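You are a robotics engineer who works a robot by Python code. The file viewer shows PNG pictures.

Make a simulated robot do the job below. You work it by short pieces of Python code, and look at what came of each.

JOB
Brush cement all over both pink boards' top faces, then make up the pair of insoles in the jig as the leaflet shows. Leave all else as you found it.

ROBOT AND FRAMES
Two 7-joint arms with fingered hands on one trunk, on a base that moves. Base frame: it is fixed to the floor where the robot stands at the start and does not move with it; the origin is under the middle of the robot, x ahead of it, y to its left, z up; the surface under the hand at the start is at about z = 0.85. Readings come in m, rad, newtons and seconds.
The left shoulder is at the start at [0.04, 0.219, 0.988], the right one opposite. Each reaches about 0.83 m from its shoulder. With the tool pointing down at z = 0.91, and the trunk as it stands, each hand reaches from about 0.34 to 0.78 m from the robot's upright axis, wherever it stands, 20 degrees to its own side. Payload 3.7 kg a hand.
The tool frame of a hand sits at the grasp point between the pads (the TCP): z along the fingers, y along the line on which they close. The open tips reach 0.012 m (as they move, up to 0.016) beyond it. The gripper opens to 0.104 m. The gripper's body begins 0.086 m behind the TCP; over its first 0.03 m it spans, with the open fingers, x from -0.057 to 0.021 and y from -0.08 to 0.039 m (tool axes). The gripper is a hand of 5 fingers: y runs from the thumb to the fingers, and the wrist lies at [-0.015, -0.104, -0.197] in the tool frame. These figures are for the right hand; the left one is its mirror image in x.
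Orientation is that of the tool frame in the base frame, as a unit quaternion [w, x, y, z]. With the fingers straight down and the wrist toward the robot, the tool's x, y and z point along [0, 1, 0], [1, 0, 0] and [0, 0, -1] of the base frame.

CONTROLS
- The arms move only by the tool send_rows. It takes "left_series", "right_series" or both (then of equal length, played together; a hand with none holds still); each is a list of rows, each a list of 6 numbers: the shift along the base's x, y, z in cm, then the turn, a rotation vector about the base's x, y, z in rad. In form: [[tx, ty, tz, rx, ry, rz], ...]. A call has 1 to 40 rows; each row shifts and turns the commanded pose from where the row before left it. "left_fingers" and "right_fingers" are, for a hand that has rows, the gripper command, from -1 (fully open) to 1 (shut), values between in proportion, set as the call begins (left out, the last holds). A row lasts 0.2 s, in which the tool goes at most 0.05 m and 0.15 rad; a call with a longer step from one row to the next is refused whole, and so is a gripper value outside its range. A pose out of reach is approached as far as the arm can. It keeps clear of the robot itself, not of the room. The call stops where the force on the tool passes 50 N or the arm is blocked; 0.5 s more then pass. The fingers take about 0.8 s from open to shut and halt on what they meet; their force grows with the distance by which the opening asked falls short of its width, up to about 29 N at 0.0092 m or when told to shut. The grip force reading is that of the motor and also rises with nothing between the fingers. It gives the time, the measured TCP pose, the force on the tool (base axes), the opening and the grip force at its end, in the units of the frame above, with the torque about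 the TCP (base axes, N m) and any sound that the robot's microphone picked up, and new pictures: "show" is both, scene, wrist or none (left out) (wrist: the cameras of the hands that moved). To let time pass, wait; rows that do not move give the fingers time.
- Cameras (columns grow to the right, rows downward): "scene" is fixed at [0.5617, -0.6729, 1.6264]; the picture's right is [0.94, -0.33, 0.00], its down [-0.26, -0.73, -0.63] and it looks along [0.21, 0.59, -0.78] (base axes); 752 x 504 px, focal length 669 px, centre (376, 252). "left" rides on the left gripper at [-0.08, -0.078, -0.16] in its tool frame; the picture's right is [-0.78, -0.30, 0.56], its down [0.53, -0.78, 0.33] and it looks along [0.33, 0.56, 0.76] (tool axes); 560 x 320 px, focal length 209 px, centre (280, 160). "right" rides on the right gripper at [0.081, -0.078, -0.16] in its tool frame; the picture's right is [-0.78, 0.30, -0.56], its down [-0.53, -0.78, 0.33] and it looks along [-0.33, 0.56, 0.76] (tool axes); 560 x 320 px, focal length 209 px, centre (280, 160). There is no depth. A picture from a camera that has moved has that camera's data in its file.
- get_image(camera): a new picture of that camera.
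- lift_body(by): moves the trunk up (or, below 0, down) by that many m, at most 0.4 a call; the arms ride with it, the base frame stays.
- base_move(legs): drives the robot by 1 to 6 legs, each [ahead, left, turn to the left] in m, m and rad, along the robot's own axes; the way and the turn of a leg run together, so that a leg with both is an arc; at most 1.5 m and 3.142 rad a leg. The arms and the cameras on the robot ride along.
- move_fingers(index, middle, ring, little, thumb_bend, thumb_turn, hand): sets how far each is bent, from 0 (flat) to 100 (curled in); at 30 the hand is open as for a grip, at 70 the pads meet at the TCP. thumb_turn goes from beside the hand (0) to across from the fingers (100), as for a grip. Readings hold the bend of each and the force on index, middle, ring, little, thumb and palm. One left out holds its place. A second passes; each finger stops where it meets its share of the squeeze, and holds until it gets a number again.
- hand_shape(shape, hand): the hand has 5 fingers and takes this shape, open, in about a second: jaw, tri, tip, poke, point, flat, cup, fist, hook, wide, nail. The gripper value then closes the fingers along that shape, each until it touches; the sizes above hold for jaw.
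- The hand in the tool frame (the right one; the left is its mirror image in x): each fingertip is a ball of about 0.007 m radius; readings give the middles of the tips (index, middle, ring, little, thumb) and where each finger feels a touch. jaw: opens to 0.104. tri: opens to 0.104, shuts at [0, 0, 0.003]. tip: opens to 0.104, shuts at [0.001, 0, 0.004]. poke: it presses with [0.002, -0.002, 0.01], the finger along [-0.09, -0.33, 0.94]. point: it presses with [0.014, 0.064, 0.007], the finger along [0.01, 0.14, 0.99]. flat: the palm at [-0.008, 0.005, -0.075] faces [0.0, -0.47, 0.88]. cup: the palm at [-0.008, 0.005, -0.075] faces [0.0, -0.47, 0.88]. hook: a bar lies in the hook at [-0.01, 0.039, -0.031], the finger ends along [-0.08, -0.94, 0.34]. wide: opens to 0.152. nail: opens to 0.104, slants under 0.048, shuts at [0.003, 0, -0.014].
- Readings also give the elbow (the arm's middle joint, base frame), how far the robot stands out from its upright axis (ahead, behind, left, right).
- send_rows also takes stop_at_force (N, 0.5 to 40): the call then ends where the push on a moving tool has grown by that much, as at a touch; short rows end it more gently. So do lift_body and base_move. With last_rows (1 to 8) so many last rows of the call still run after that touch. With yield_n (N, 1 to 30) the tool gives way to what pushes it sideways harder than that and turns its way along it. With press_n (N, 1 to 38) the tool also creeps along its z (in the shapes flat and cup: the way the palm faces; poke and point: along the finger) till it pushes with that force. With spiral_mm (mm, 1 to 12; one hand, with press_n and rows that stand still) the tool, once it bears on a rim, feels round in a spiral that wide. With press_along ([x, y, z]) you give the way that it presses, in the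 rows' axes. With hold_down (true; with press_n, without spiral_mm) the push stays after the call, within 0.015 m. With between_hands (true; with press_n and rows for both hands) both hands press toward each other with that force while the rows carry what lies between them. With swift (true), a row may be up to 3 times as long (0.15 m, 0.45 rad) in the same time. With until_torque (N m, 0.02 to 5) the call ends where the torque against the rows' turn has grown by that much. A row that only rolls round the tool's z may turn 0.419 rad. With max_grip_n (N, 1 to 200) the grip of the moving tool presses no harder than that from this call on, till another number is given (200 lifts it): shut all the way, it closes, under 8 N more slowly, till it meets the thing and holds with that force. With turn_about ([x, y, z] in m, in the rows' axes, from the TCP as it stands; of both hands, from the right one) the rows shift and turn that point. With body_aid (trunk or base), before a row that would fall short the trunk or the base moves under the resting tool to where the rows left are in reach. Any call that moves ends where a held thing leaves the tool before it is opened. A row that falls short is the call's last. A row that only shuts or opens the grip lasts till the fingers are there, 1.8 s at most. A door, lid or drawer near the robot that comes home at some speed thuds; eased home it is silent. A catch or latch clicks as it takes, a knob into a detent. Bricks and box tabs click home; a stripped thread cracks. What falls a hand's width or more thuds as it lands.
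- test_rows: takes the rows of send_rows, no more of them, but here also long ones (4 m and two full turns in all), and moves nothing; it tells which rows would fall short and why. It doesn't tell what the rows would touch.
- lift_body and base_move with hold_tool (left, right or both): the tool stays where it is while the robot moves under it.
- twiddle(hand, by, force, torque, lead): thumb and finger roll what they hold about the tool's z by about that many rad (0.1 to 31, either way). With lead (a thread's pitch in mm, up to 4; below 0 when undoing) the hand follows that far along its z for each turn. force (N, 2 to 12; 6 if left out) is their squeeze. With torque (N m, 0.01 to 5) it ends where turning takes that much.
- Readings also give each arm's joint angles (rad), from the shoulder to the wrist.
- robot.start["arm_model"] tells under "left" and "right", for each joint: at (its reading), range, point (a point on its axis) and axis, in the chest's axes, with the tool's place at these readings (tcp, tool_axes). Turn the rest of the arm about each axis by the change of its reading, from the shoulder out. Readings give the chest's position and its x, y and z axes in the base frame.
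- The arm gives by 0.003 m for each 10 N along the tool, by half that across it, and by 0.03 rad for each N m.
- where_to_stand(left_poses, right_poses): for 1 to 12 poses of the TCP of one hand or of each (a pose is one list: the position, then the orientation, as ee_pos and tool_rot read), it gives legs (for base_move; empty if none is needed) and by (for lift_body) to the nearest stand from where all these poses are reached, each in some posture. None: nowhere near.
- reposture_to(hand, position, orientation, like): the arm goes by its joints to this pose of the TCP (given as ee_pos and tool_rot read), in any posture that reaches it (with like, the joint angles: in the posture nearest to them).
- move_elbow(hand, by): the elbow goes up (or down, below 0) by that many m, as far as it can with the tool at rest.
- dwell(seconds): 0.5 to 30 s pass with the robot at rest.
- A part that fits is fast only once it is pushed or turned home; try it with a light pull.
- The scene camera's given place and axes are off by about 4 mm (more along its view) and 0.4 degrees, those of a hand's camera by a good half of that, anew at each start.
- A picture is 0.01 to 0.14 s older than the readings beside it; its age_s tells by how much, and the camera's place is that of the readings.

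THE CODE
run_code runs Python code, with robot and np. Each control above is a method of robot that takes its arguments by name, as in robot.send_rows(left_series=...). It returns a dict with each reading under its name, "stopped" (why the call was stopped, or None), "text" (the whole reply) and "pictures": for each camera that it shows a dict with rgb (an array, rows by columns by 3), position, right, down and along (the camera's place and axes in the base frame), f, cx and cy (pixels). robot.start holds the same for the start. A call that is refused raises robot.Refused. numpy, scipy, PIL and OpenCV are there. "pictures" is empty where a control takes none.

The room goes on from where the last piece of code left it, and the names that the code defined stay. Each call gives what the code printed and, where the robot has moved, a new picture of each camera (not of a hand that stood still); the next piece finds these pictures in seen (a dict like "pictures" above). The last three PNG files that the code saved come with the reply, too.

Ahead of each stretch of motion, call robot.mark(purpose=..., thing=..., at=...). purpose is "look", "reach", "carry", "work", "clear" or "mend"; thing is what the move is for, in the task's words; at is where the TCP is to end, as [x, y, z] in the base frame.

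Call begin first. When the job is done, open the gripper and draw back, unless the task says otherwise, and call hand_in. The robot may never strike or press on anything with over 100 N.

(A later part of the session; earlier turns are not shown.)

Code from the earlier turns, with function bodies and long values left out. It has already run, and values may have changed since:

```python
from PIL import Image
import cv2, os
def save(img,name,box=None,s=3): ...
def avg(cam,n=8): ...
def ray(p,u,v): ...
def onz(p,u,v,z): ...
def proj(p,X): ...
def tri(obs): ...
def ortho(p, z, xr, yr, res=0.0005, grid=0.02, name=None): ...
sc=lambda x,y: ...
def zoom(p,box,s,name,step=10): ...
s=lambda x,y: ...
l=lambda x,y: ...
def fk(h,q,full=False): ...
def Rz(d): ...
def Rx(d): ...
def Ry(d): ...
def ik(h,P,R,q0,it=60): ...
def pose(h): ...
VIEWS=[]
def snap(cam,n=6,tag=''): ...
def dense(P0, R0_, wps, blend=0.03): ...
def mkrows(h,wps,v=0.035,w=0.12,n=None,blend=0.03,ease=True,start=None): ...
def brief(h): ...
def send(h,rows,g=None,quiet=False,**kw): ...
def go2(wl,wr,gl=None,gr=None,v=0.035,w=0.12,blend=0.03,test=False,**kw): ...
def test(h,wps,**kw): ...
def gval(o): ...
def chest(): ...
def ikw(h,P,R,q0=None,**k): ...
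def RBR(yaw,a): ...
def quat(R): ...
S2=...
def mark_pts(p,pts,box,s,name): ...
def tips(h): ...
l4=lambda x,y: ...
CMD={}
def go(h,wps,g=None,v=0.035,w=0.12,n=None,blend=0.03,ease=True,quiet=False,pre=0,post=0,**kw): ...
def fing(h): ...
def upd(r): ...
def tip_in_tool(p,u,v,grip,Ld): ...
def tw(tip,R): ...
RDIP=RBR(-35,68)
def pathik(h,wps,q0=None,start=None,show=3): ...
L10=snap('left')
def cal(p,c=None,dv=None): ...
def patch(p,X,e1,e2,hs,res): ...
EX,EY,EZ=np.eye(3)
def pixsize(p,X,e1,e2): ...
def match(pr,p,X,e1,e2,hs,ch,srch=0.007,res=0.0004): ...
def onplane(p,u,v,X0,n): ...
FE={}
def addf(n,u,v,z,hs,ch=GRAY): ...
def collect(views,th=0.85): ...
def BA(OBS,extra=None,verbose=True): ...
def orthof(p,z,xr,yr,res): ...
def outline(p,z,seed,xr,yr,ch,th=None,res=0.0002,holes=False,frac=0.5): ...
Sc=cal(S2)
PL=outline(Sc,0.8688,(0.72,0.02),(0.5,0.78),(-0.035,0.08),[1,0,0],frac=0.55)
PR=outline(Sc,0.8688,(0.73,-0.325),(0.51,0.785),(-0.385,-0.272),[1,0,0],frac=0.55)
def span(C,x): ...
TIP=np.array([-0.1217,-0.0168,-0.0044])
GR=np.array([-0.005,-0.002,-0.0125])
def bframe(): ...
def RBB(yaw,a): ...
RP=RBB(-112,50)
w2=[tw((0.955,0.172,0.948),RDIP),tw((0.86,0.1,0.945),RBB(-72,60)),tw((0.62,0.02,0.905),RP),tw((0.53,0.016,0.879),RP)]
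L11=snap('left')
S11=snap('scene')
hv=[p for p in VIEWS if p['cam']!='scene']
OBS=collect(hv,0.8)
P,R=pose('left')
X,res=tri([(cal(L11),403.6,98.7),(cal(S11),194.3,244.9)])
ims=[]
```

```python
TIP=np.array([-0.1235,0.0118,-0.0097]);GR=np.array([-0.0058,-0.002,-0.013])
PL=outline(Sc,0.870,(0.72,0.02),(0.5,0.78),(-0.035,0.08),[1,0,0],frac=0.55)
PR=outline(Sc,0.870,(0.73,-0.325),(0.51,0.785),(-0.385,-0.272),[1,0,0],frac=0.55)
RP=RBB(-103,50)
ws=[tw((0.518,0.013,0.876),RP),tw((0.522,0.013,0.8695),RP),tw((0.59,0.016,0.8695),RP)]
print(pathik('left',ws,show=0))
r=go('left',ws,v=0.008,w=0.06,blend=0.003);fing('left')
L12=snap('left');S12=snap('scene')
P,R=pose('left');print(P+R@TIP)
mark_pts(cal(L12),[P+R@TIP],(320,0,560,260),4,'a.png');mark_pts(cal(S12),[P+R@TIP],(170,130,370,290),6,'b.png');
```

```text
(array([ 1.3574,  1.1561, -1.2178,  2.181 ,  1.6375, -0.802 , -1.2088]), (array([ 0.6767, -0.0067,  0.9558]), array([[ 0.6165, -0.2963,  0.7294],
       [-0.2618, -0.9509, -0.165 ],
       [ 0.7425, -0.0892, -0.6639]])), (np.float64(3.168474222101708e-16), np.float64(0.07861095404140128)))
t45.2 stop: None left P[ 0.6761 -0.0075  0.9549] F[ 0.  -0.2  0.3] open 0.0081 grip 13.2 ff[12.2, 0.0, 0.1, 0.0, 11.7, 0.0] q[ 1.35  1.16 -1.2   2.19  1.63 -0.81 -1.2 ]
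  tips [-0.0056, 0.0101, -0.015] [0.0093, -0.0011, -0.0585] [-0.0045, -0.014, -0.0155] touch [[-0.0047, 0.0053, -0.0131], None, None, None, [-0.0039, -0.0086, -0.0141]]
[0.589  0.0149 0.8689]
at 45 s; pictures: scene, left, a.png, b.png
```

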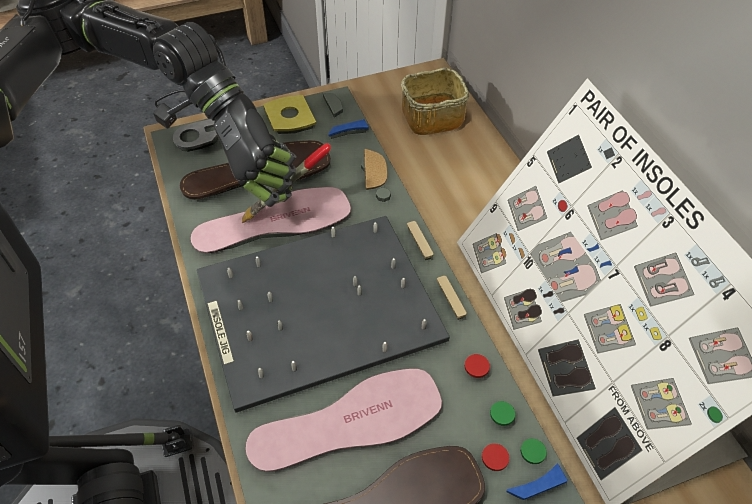

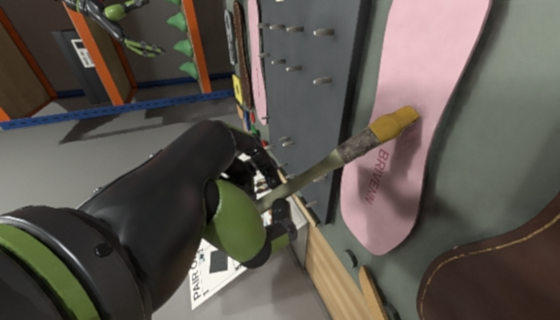

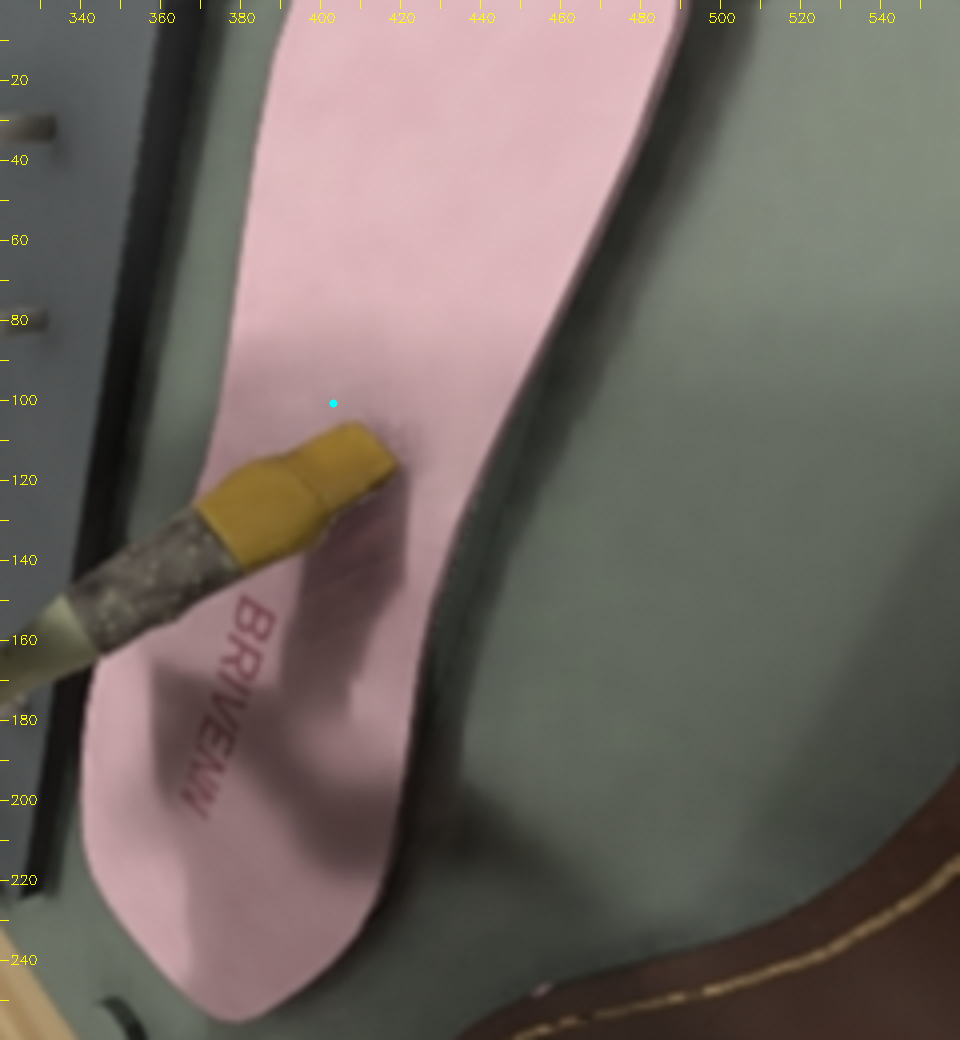

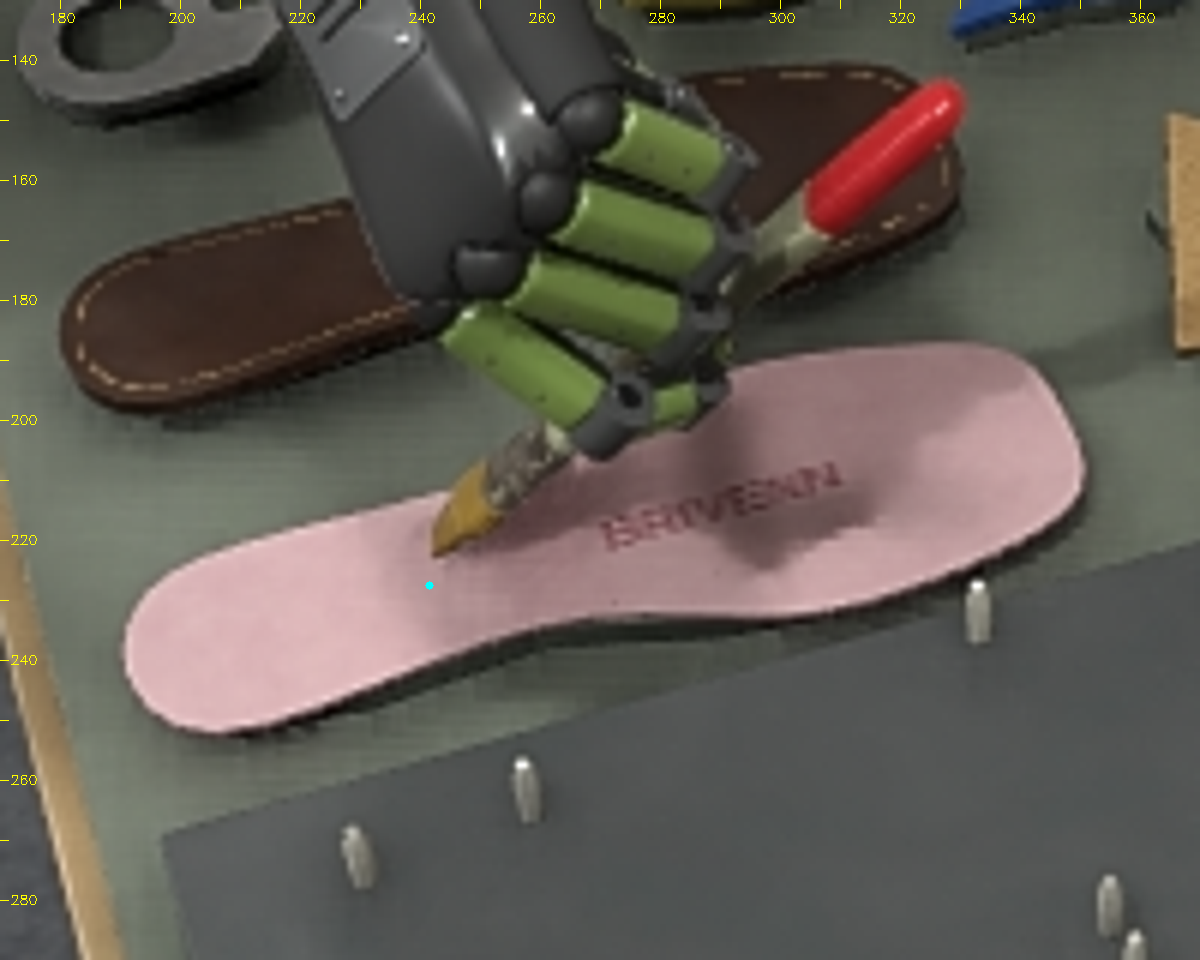

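```python
zoom(L12,(370,80,450,160),12,'a.png');zoom(S12,(225,195,275,240),20,'b.png')
for n,a,b in[('c1',(408.5,105.3),(242.2,223)),('c2',(419.8,115.7),(242.2,217)),('mid',(414.2,110.5),(242.2,220)),('ferr',(374,134),(250.5,211))]:
    X,res=tri([(cal(L12),*a),(cal(S12),*b)]);print(n,X,res,R.T@(X-P))
for z in(0.870,0.872,0.874):print(z,onz(cal(L12),408.5,105.3,z),onz(cal(L12),419.8,115.7,z),proj(cal(S12),onz(cal(L12),408.5,105.3,z)),proj(cal(S12),onz(cal(L12),419.8,115.7,z)))
```

```text
c1 [0.5908 0.0212 0.8709] [array([-0.5,  1.6]), array([-0.6,  0.4])] [-0.1225  0.005  -0.0108]
c2 [0.5935 0.0322 0.872 ] [array([-0.4,  1.3]), array([-0.5,  0.3])] [-0.1229 -0.0063 -0.0113]
mid [0.5922 0.0268 0.8713] [array([-0.5,  1.4]), array([-0.5,  0.3])] [-0.1228 -0.0007 -0.011 ]
ferr [0.6076 0.0197 0.8941] [array([ 0. , -0.2]), array([ 0.1, -0.1])] [-0.0946 -0.0005 -0.0138]
0.87 [0.5901 0.0206 0.87  ] [0.5935 0.031  0.87  ] [241.2956 224.2234] [242.0956 218.7963]
0.872 [0.5892 0.0219 0.872 ] [0.5926 0.0322 0.872 ] [240.3484 222.8315] [241.1438 217.4881]
0.874 [0.5884 0.0233 0.874 ] [0.5917 0.0334 0.874 ] [239.3994 221.4371] [240.19   216.1772]
at 45 s; pictures: a.png, b.png
```

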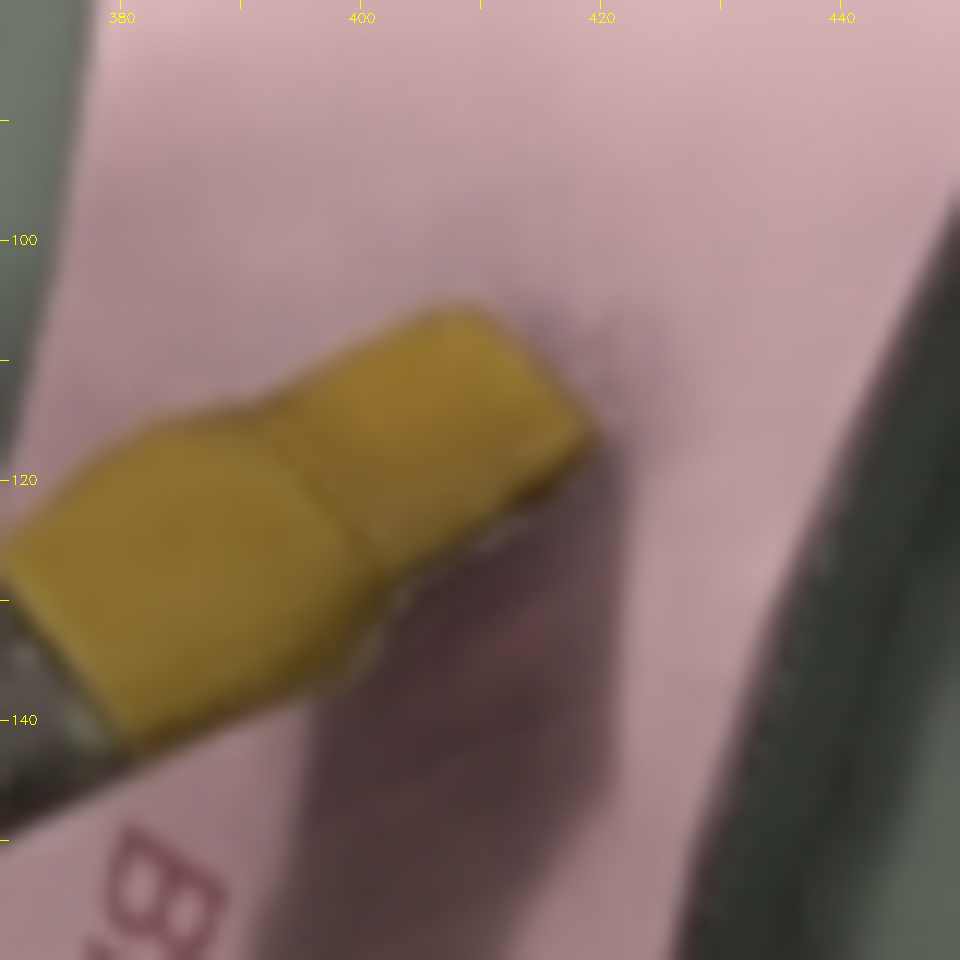

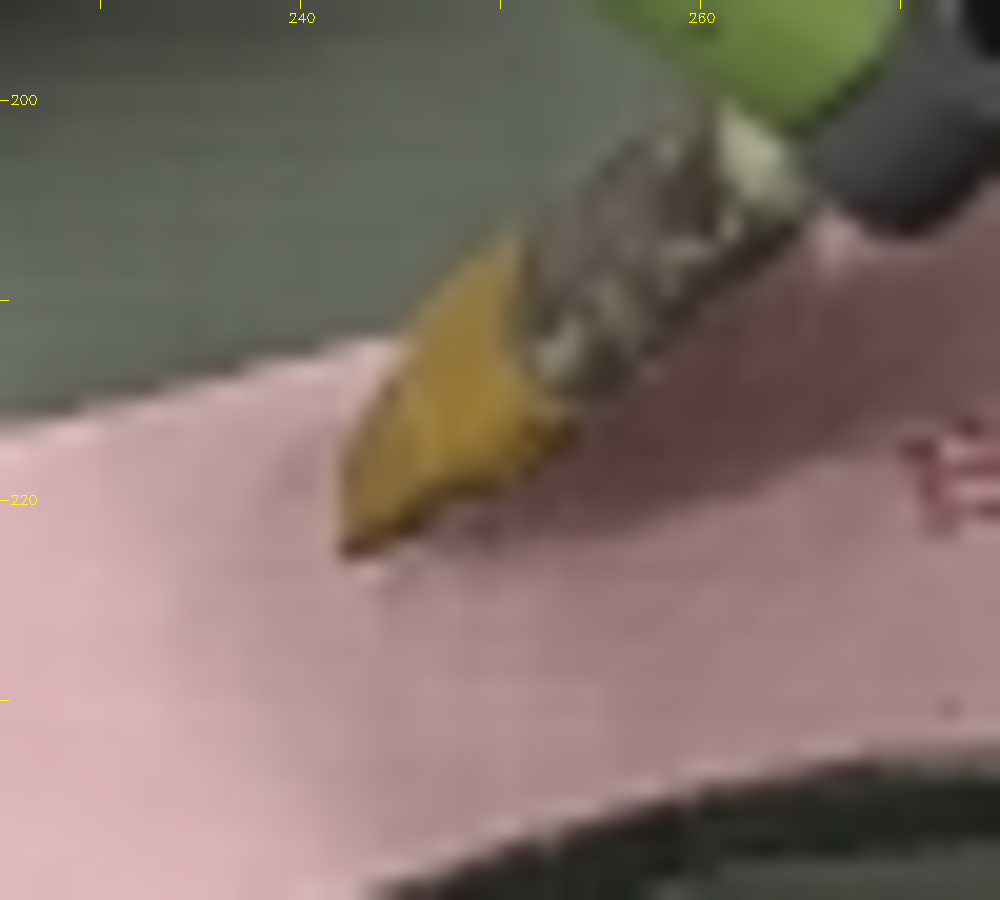

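```python
TIP=np.array([-0.1228,-0.0007,-0.011]);GR=np.array([-0.005,-0.002,-0.0138])
RP=RBB(-103,50)
ws=[tw((0.60,0.024,0.868),RP),tw((0.67,0.02,0.868),RP)]
r=go('left',ws,v=0.008,w=0.04,blend=0.003,post=2);fing('left');print(r['left_mean force'])
L12=snap('left');S12=snap('scene')
P,R=pose('left');print(P+R@TIP)
mark_pts(cal(L12),[P+R@TIP],(320,0,560,260),4,'a.png');mark_pts(cal(S12),[P+R@TIP],(170,130,370,290),6,'b.png');
```

```text
t48.8 stop: None left P[ 0.7567 -0.0025  0.9508] F[ 0.5 -0.7  0.4] open 0.0081 grip 13.3 ff[12.6, 0.1, 0.1, 0.0, 11.9, 0.0] q[ 1.34  1.02 -1.22  1.9   1.71 -0.76 -1.33]
  tips [-0.0056, 0.0101, -0.015] [0.0093, -0.0011, -0.0585] [-0.0045, -0.014, -0.0155] touch [[-0.0046, 0.0065, -0.0122], None, None, None, [-0.0051, -0.0088, -0.0137]]
[0.12, -0.05, 0.09]
[0.6697 0.0194 0.8662]
at 49 s; pictures: scene, left, a.png, b.png
```

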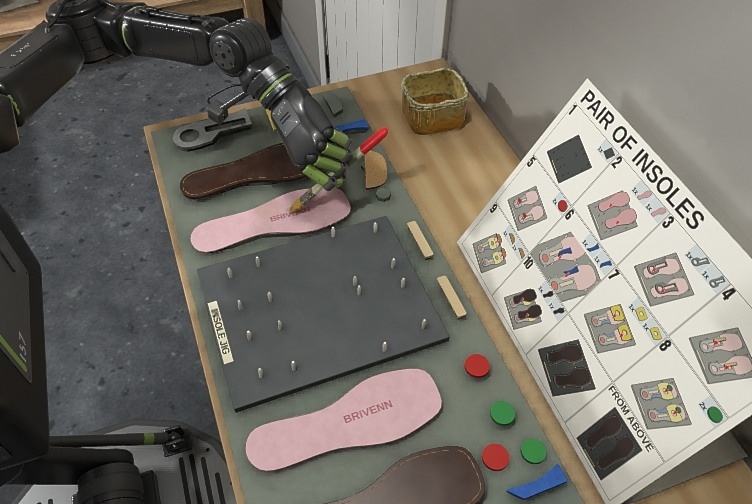

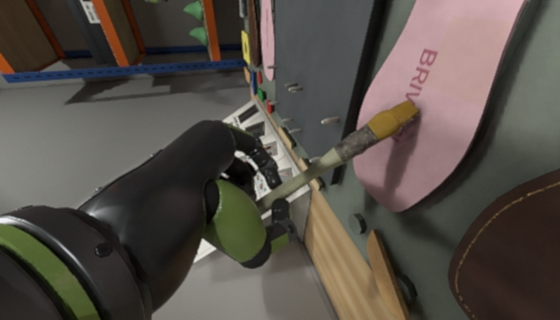

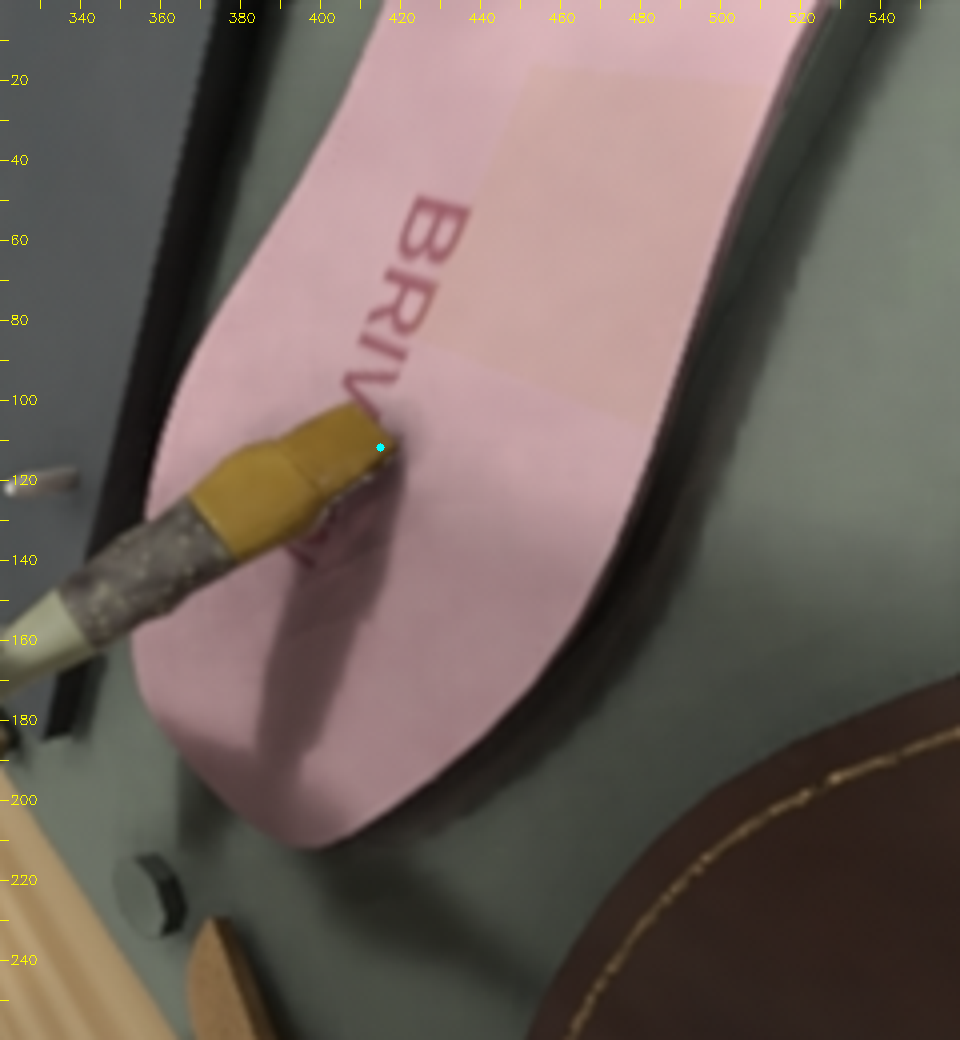

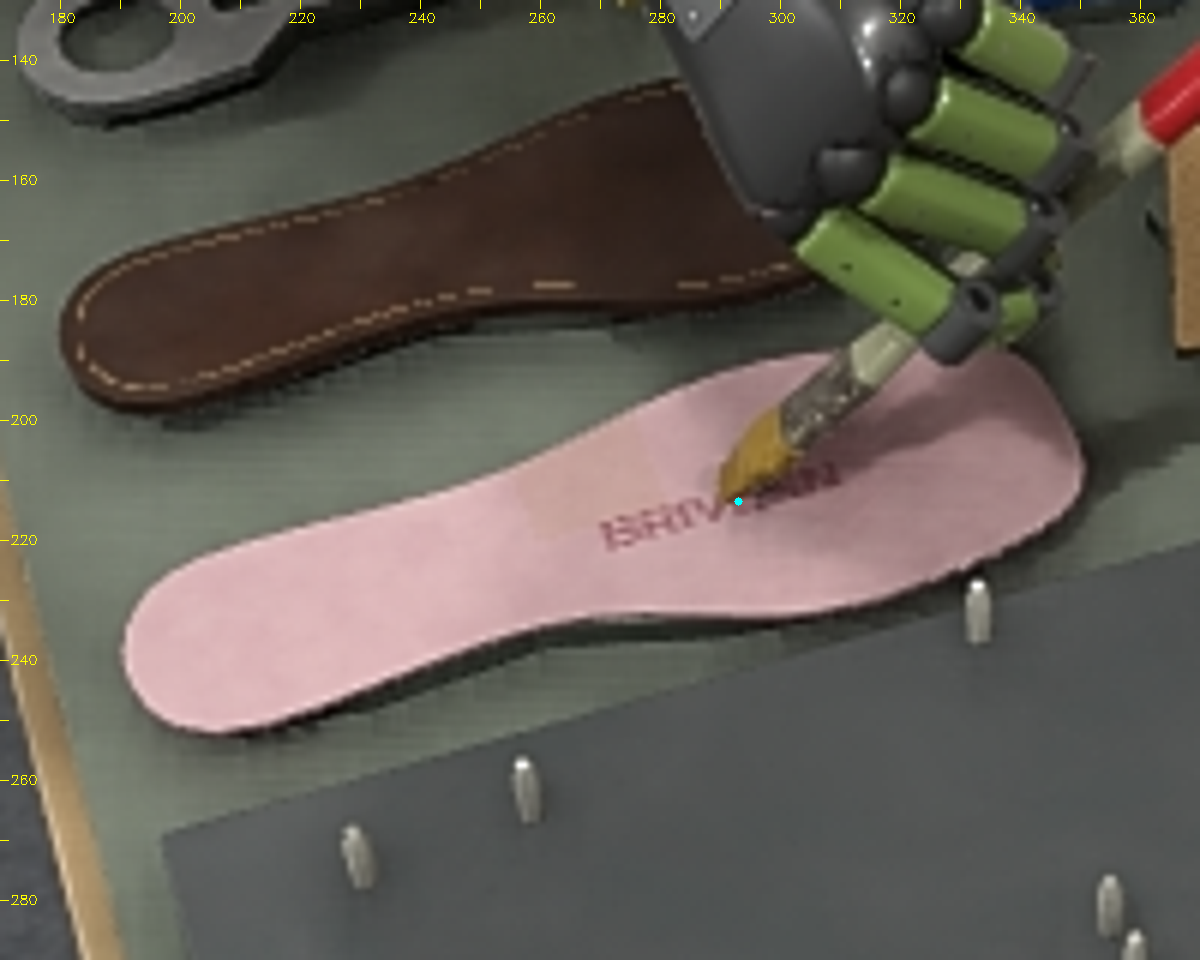

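```python
def coatmap(p,C,name=None,z=0.870):
    xr=(C[:,0].min()-0.01,C[:,0].max()+0.01);yr=(C[:,1].min()-0.01,C[:,1].max()+0.01)
    a=ortho(cal(p),z,xr,yr,0.0003,0.02); f=orthof(cal(p),z,xr,yr,0.0003)
    f=cv2.GaussianBlur(f,(0,0),2.5); k=(f[...,1]-f[...,2])/(f[...,0]+5)
    b=cv2.applyColorMap(np.clip((k+0.06)/0.26*255,0,255).astype(np.uint8),cv2.COLORMAP_JET)[...,::-1].copy()
    for x,y in C[::10]: cv2.circle(b,(int((yr[1]-y)/0.0003),int((xr[1]-x)/0.0003)),1,(255,255,255),-1)
    im=np.hstack([a,b])
    if name: Image.fromarray(im).save(name)
    return im
Image.fromarray(np.hstack([coatmap(L12,PL),coatmap(S12,PL)])).save('a.png')
zoom(L12,(370,80,450,160),12,'b.png');zoom(S12,(275,185,325,230),20,'c.png');
```

```text
at 49 s; pictures: a.png, b.png, c.png
```

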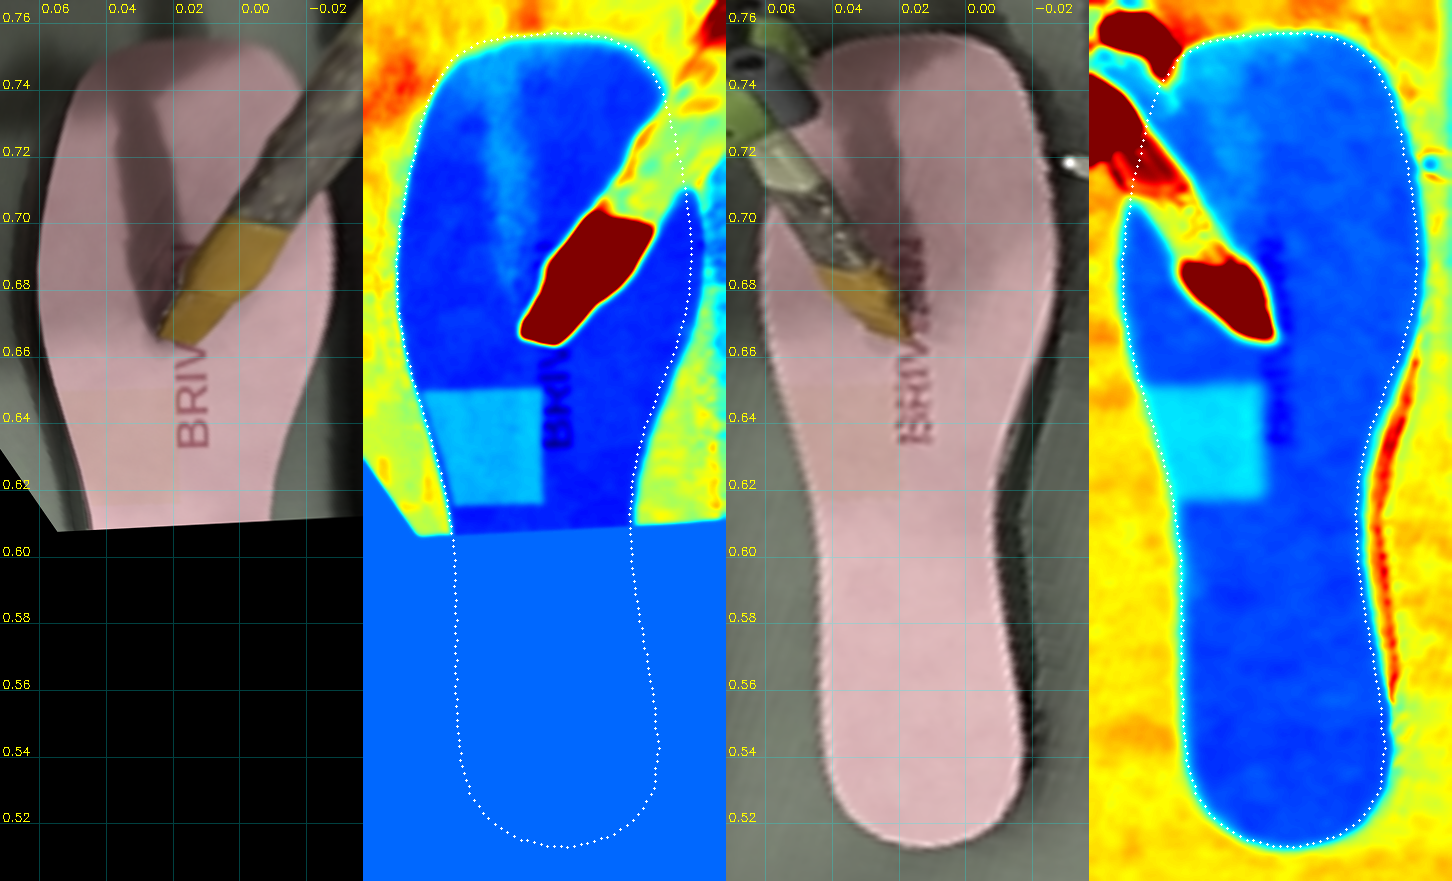

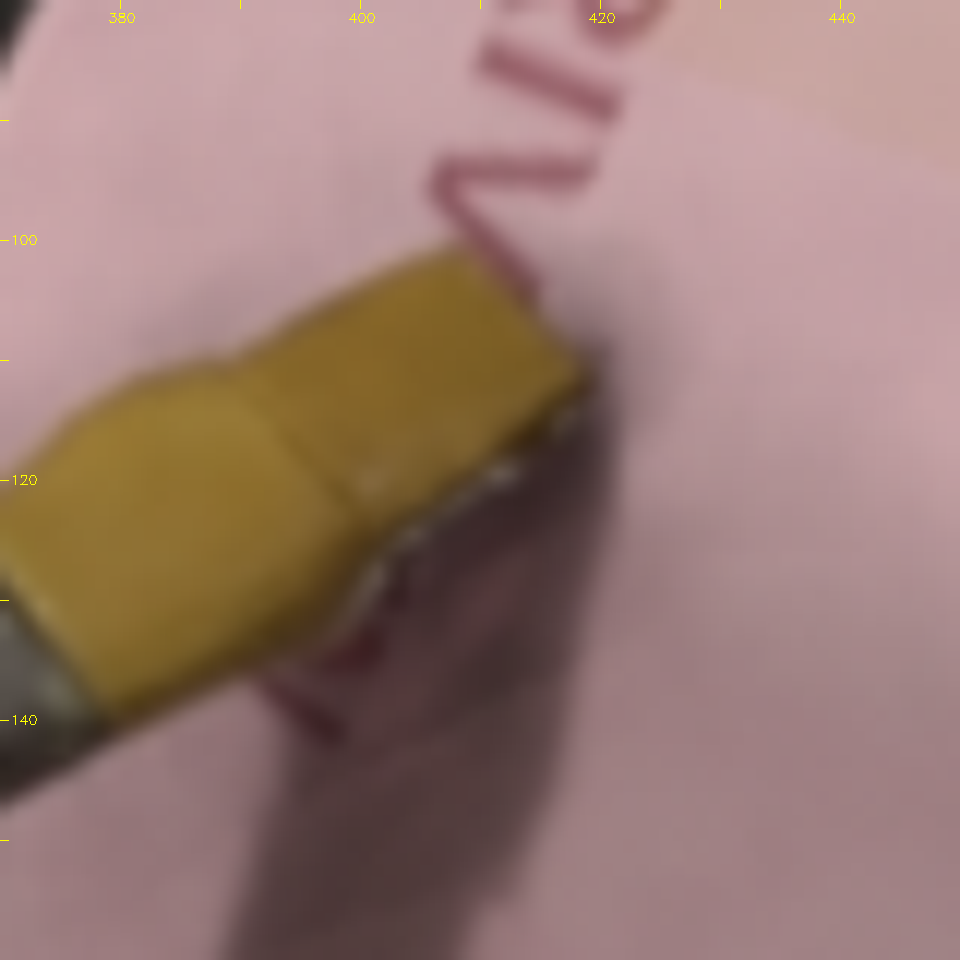

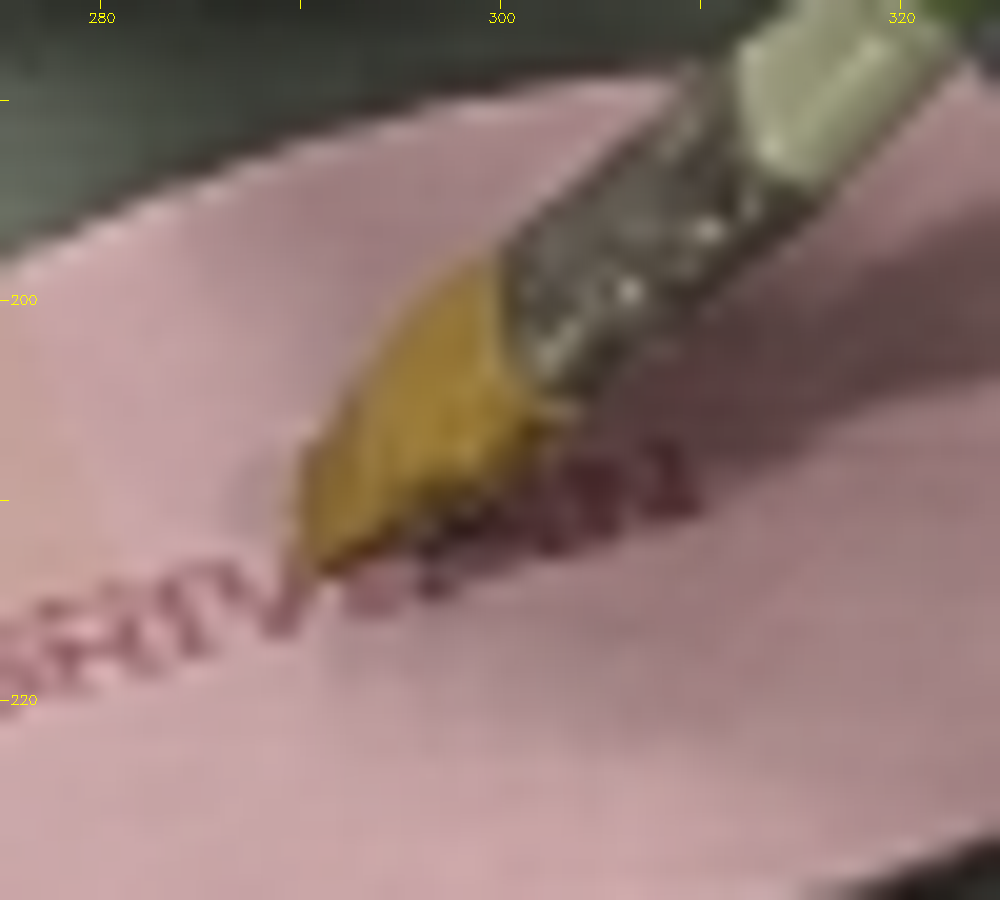

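```python
def lane(C,f,inset=0.010,x0=None,x1=None,step=0.02):
    xa=C[:,0].min()+(0.006 if abs(f-0.5)<0.2 else 0.012); xb=C[:,0].max()-(0.006 if abs(f-0.5)<0.2 else 0.010)
    xs=np.linspace(x0 or xa,x1 or xb,max(2,int(((x1 or xb)-(x0 or xa))/step)+1)); out=[]
    for x in xs:
        a,b=span(C,x); out.append((x,a+inset+f*(b-a-2*inset)))
    return out
def tipnow(p):
    im=p['rgb']; m=((im[...,0]-im[...,2])/(im.sum(2)+1)>0.2)&(im[...,1]>0.62*im[...,0])&(im[...,1]>1.5*im[...,2]); m[:60]=0;m[180:]=0;m[:,:345]=0;m[:,455:]=0
    n,lab,st,ce=cv2.connectedComponentsWithStats(m.astype(np.uint8)); k=1+np.argmax(st[1:,4]); v,u=np.nonzero(lab==k); X=np.c_[u,v]+0.5
    g=proj(p,p['tcp']+p['R']@GR); d=X.mean(0)-g; d/=np.linalg.norm(d); t=(X-g)@d; e=X[t>t.max()-4].mean(0); e=e+d*(t.max()-(e-g)@d-0.5)
    return e
def retip(p,z=None):
    e=tipnow(cal(p))
    if z is None: T=tip_in_tool(cal(p),*e,GR,0.118)
    else: T=p['R'].T@(onz(cal(p),*e,z)-p['tcp'])
    return T
print(retip(L12),retip(L12,0.870),retip(L11))
TIP=retip(L12,0.870); RP=CMD['left'][1]
ZB=0.8688
def stroke_wps(ln,zb,lift=0.009,end_lift=True):
    w=[tw((ln[0][0]-0.004,ln[0][1],0.870+lift),RP)]+[tw((x,y,zb),RP) for x,y in ln]
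    if end_lift: w.append(tw((ln[-1][0]+0.003,ln[-1][1],0.870+lift),RP))
    return w
go('left',[tw((0.70,0.017,ZB),RP),tw((0.749,0.017,ZB),RP),tw((0.752,0.017,0.880),RP)],v=0.012,blend=0.003)
sw=stroke_wps(lane(PL,1.0,0.011),ZB)
go('left',[tw((0.70,0.02,0.883),RP),sw[0]],v=0.04)
La=snap('left',2);print(retip(La))
go('left',sw[1:],v=0.012,blend=0.003);fing('left')
L13=snap('left');S13=snap('scene');print(retip(L13))
Image.fromarray(np.hstack([coatmap(L13,PL),coatmap(S13,PL)])).save('a.png')
```

```text
[-0.123 -0.001 -0.017] [-0.123  -0.0009 -0.0169] [-0.1226  0.0077 -0.0141]
t51.3 stop: None left P[ 0.8424 -0.0054  0.9601] F[-0.1  0.2 -0.1] open 0.0081 grip 13.0 ff[11.9, 0.0, 0.0, 0.0, 11.6, 0.0] q[ 1.39  0.8  -1.2   1.5   1.83 -0.86 -1.56]
t53.9 stop: None left P[0.6115 0.0035 0.9569] F[-0.7  0.8 -0.5] open 0.0081 grip 12.9 ff[12.1, 0.0, 0.0, 0.0, 11.6, 0.0] q[ 1.28  1.37 -1.17  2.44  1.57 -0.69 -1.02]
[-0.1228 -0.0018 -0.0068]
t59.1 stop: None left P[0.8413 0.0133 0.9596] F[ 0.3  0.2 -0.5] open 0.0076 grip 12.9 ff[11.2, 0.1, 0.0, 0.1, 10.7, 0.0] q[ 1.37  0.84 -1.19  1.5   1.86 -0.87 -1.6 ]
  tips [-0.0032, 0.0105, -0.0136] [0.0093, -0.0011, -0.0585] [-0.0027, -0.0147, -0.0148] touch [[-0.0033, 0.0053, -0.0125], None, None, None, [-0.0026, -0.0083, -0.013]]
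[-0.1224  0.0044 -0.0034]
at 59 s; pictures: scene, left, a.png
```

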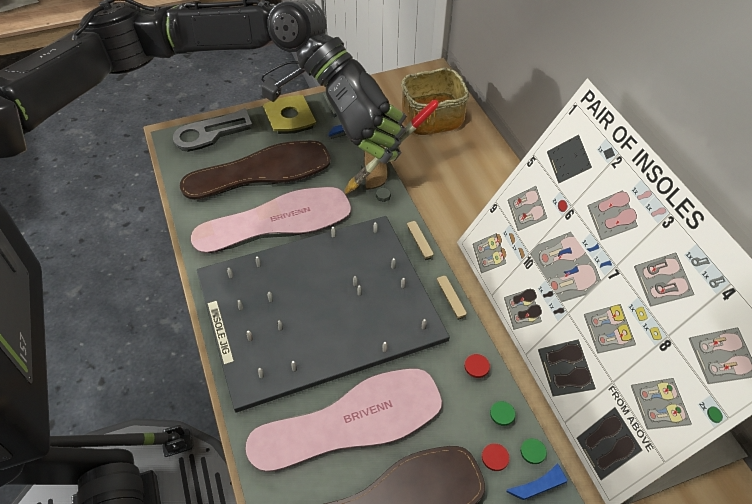

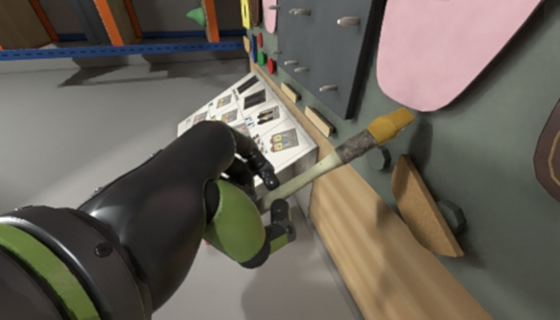

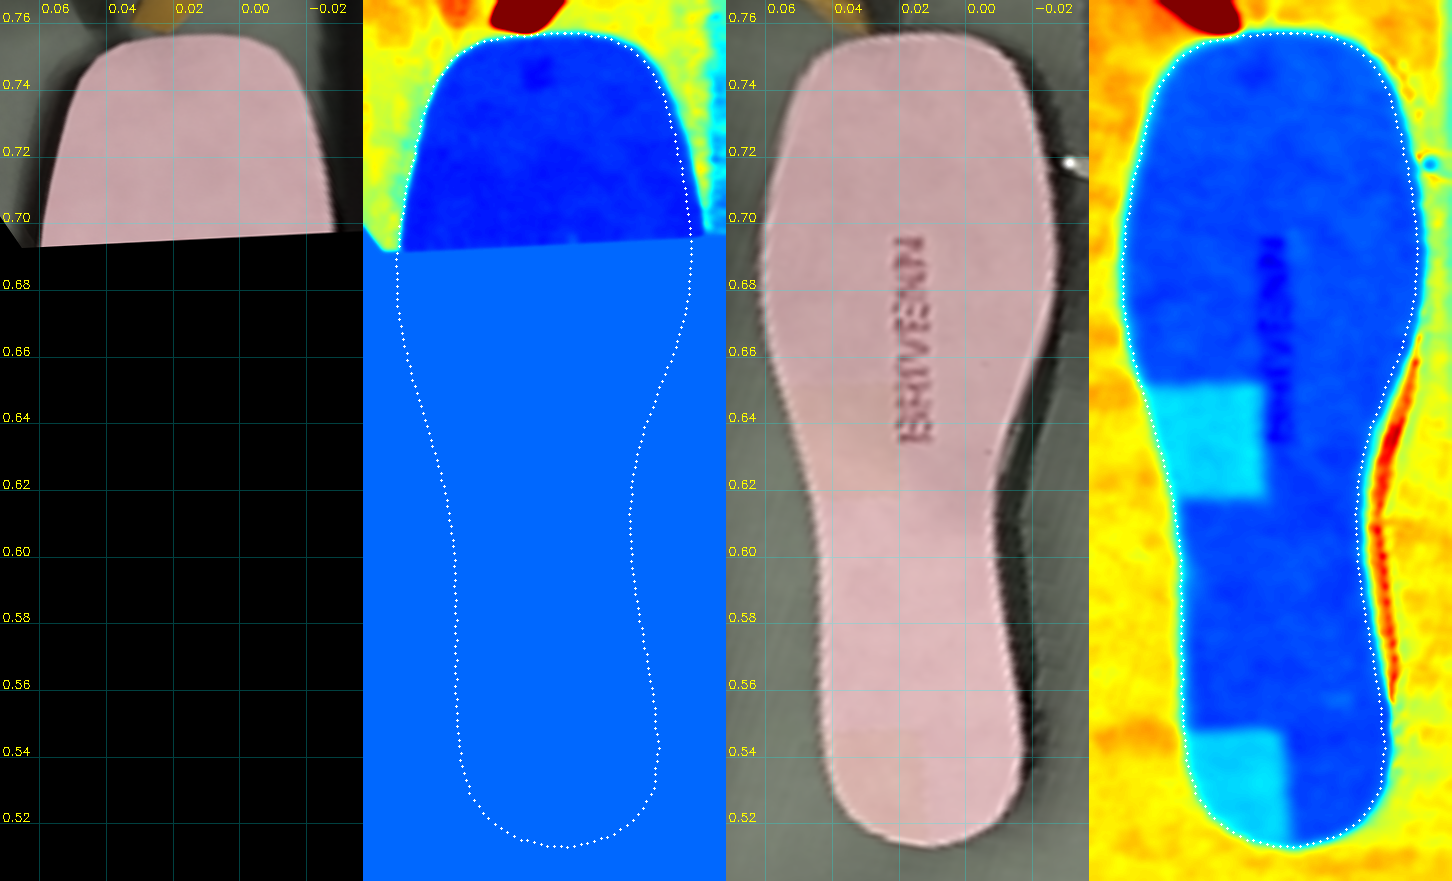

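```python
TIP=np.array([-0.1225,0.002,-0.005])
def twc(x,y,dz): # tip on the board, brush sprung back to tool z = dz
    T=np.array([GR[0]-np.sqrt(0.118**2-(dz-GR[2])**2),TIP[1],dz]); return (np.array([x,y,0.870])-RP@T,RP)
ln=lane(PL,0.1,0.011)
go('left',[tw((0.72,0.02,0.886),RP),tw((ln[0][0],ln[0][1],0.879),RP)],v=0.04,g=1.0,max_grip_n=22);fing('left')
La=snap('left',2);T=retip(La);print(T);TIP[1]=T[1]
r=go('left',[twc(ln[0][0],ln[0][1],-0.025)]+[twc(x,y,-0.025) for x,y in ln[1:7]],v=0.008,blend=0.003,post=3);fing('left');print(r['left_mean force'])
L13=snap('left');S13=snap('scene');print(retip(L13),retip(L13,0.87))
Image.fromarray(np.hstack([coatmap(L13,PL),coatmap(S13,PL)])).save('a.png')
```

```text
t61.7 stop: None left P[ 0.6066 -0.0176  0.9657] F[ 0.2  0.1 -1. ] open 0.0061 grip 22.1 ff[20.8, 0.0, 0.0, 0.1, 18.5, 0.1] q[ 1.39  1.3  -1.23  2.46  1.49 -0.72 -0.87]
  tips [-0.0027, 0.0092, -0.0133] [0.0093, -0.0011, -0.0585] [-0.0016, -0.0129, -0.0147] touch [[-0.0021, 0.005, -0.011], None, None, None, [-0.0022, -0.0089, -0.0124]]
[-0.1211 -0.0018  0.0071]
t66.5 stop: None left P[ 0.742  -0.0241  0.9451] F[-0.2  0.1  0.2] open 0.0061 grip 22.3 ff[23.3, 0.0, 0.0, 0.0, 22.0, 0.0] q[ 1.37  1.01 -1.28  1.97  1.61 -0.72 -1.2 ]
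  tips [-0.0027, 0.0092, -0.0133] [0.0093, -0.0011, -0.0585] [-0.0014, -0.0139, -0.0159] touch [[-0.0024, 0.0049, -0.0115], None, None, None, [-0.0017, -0.0087, -0.0115]]
[-0.16, -0.02, 0.4]
[-0.1229  0.0018 -0.0103] [-0.1197 -0.0042 -0.0217]
at 67 s; pictures: scene, left, a.png
```

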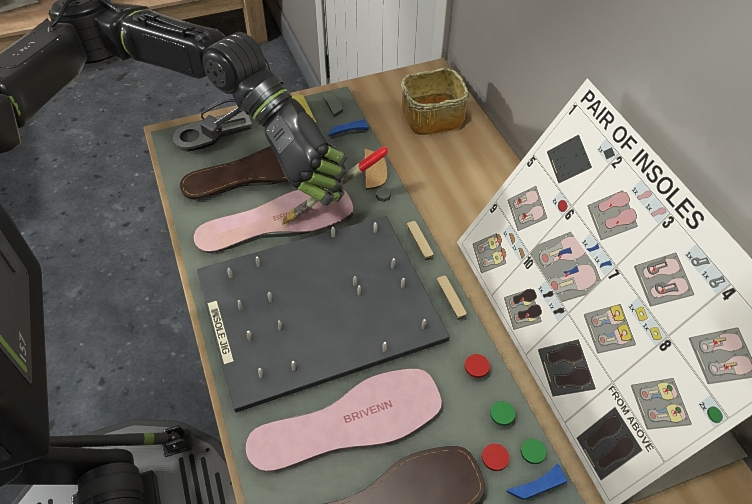

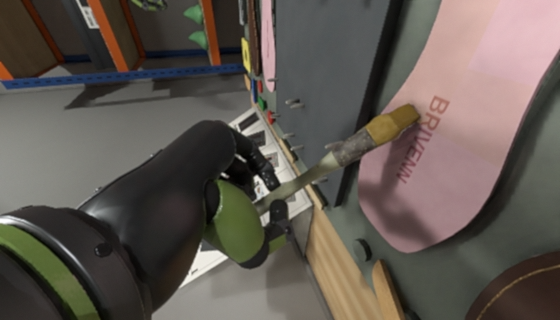

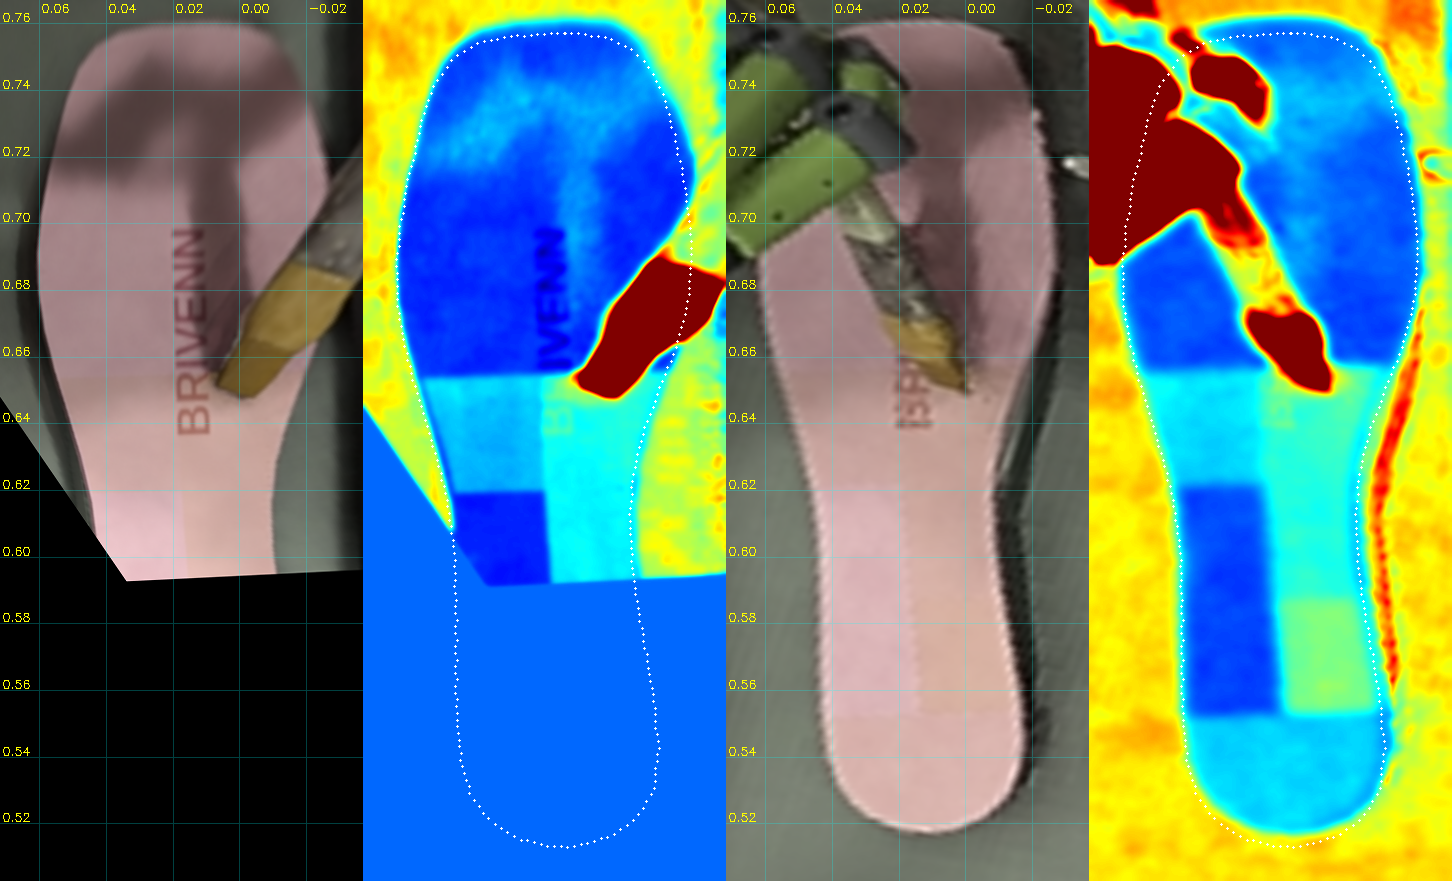

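```python
Image.fromarray(np.hstack([zoom(La,(320,80,440,200),6,None),zoom(L13,(320,80,440,200),6,None)])).save('a.png')
zoom(S13,(260,140,400,250),9,'b.png')
def cells(p,C,z=0.870,dx=0,ref=None):
    p=cal(p); x0,x1=C[:,0].min(),C[:,0].max(); out=np.zeros((7,2));cols=np.zeros((7,2,3))
    for i in range(7):
        x=x0+(x1-x0)*(i+0.5)/7; a,b=span(C,x)
        for j,f in enumerate((0.76,0.24)):
            c=patch(p,np.array([x+dx,a+f*(b-a),z]),EX,EY,(0.007,0.005),0.001)
            c=np.median(c.reshape(-1,3),0) if c is not None else np.full(3,np.nan)
            out[6-i,j]=(c[1]-c[2])/c[0]; cols[6-i,j]=c
    return out,cols
k0,c0=cells(S2,PL);k1,c1=cells(S13,PL,dx=0.0045);print(np.round(k1-k0,3));print(c1.round().reshape(7,6));print(c0.round().reshape(7,6))
for p in (L10,L11,L12,La,L13): print(p['rgb'][124:132,385:393].mean((0,1)),p['rgb'][112:116,404:409].mean((0,1)))
```

```text
[[ 0.192  0.015]
 [ 0.509  0.005]
 [ 0.005  0.001]
 [ 0.039  0.063]
 [ 0.001  0.055]
 [-0.001  0.079]
 [ 0.039  0.039]]
[[ 66.  70.  58. 100.  76.  76.]
 [100. 114.  64. 154. 123. 123.]
 [164. 133. 134. 109.  81.  82.]
 [192. 158. 152. 196. 161. 150.]
 [220. 182. 184. 206. 169. 159.]
 [220. 182. 184. 217. 178. 163.]
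 [217. 180. 174. 219. 182. 175.]]
[[202. 166. 167. 201. 166. 167.]
 [213. 174. 176. 201. 165. 167.]
 [220. 182. 184. 211. 174. 175.]
 [220. 182. 184. 219. 181. 183.]
 [222. 184. 186. 222. 185. 187.]
 [221. 183. 185. 223. 185. 187.]
 [219. 182. 184. 221. 184. 186.]]
[123.9766 118.5156 101.5964] [122.35   105.0833  58.9333]
[90.2344 84.349  69.4661] [164.75   139.7917 140.825 ]
[128.6146 100.2188  43.7083] [126.3583  96.575   41.475 ]
[151.7656 123.875   58.4453] [192.3  158.8  161.95]
[135.7057 110.4766  55.1016] [110.6167  85.8667  38.9   ]
at 67 s; pictures: a.png, b.png
```

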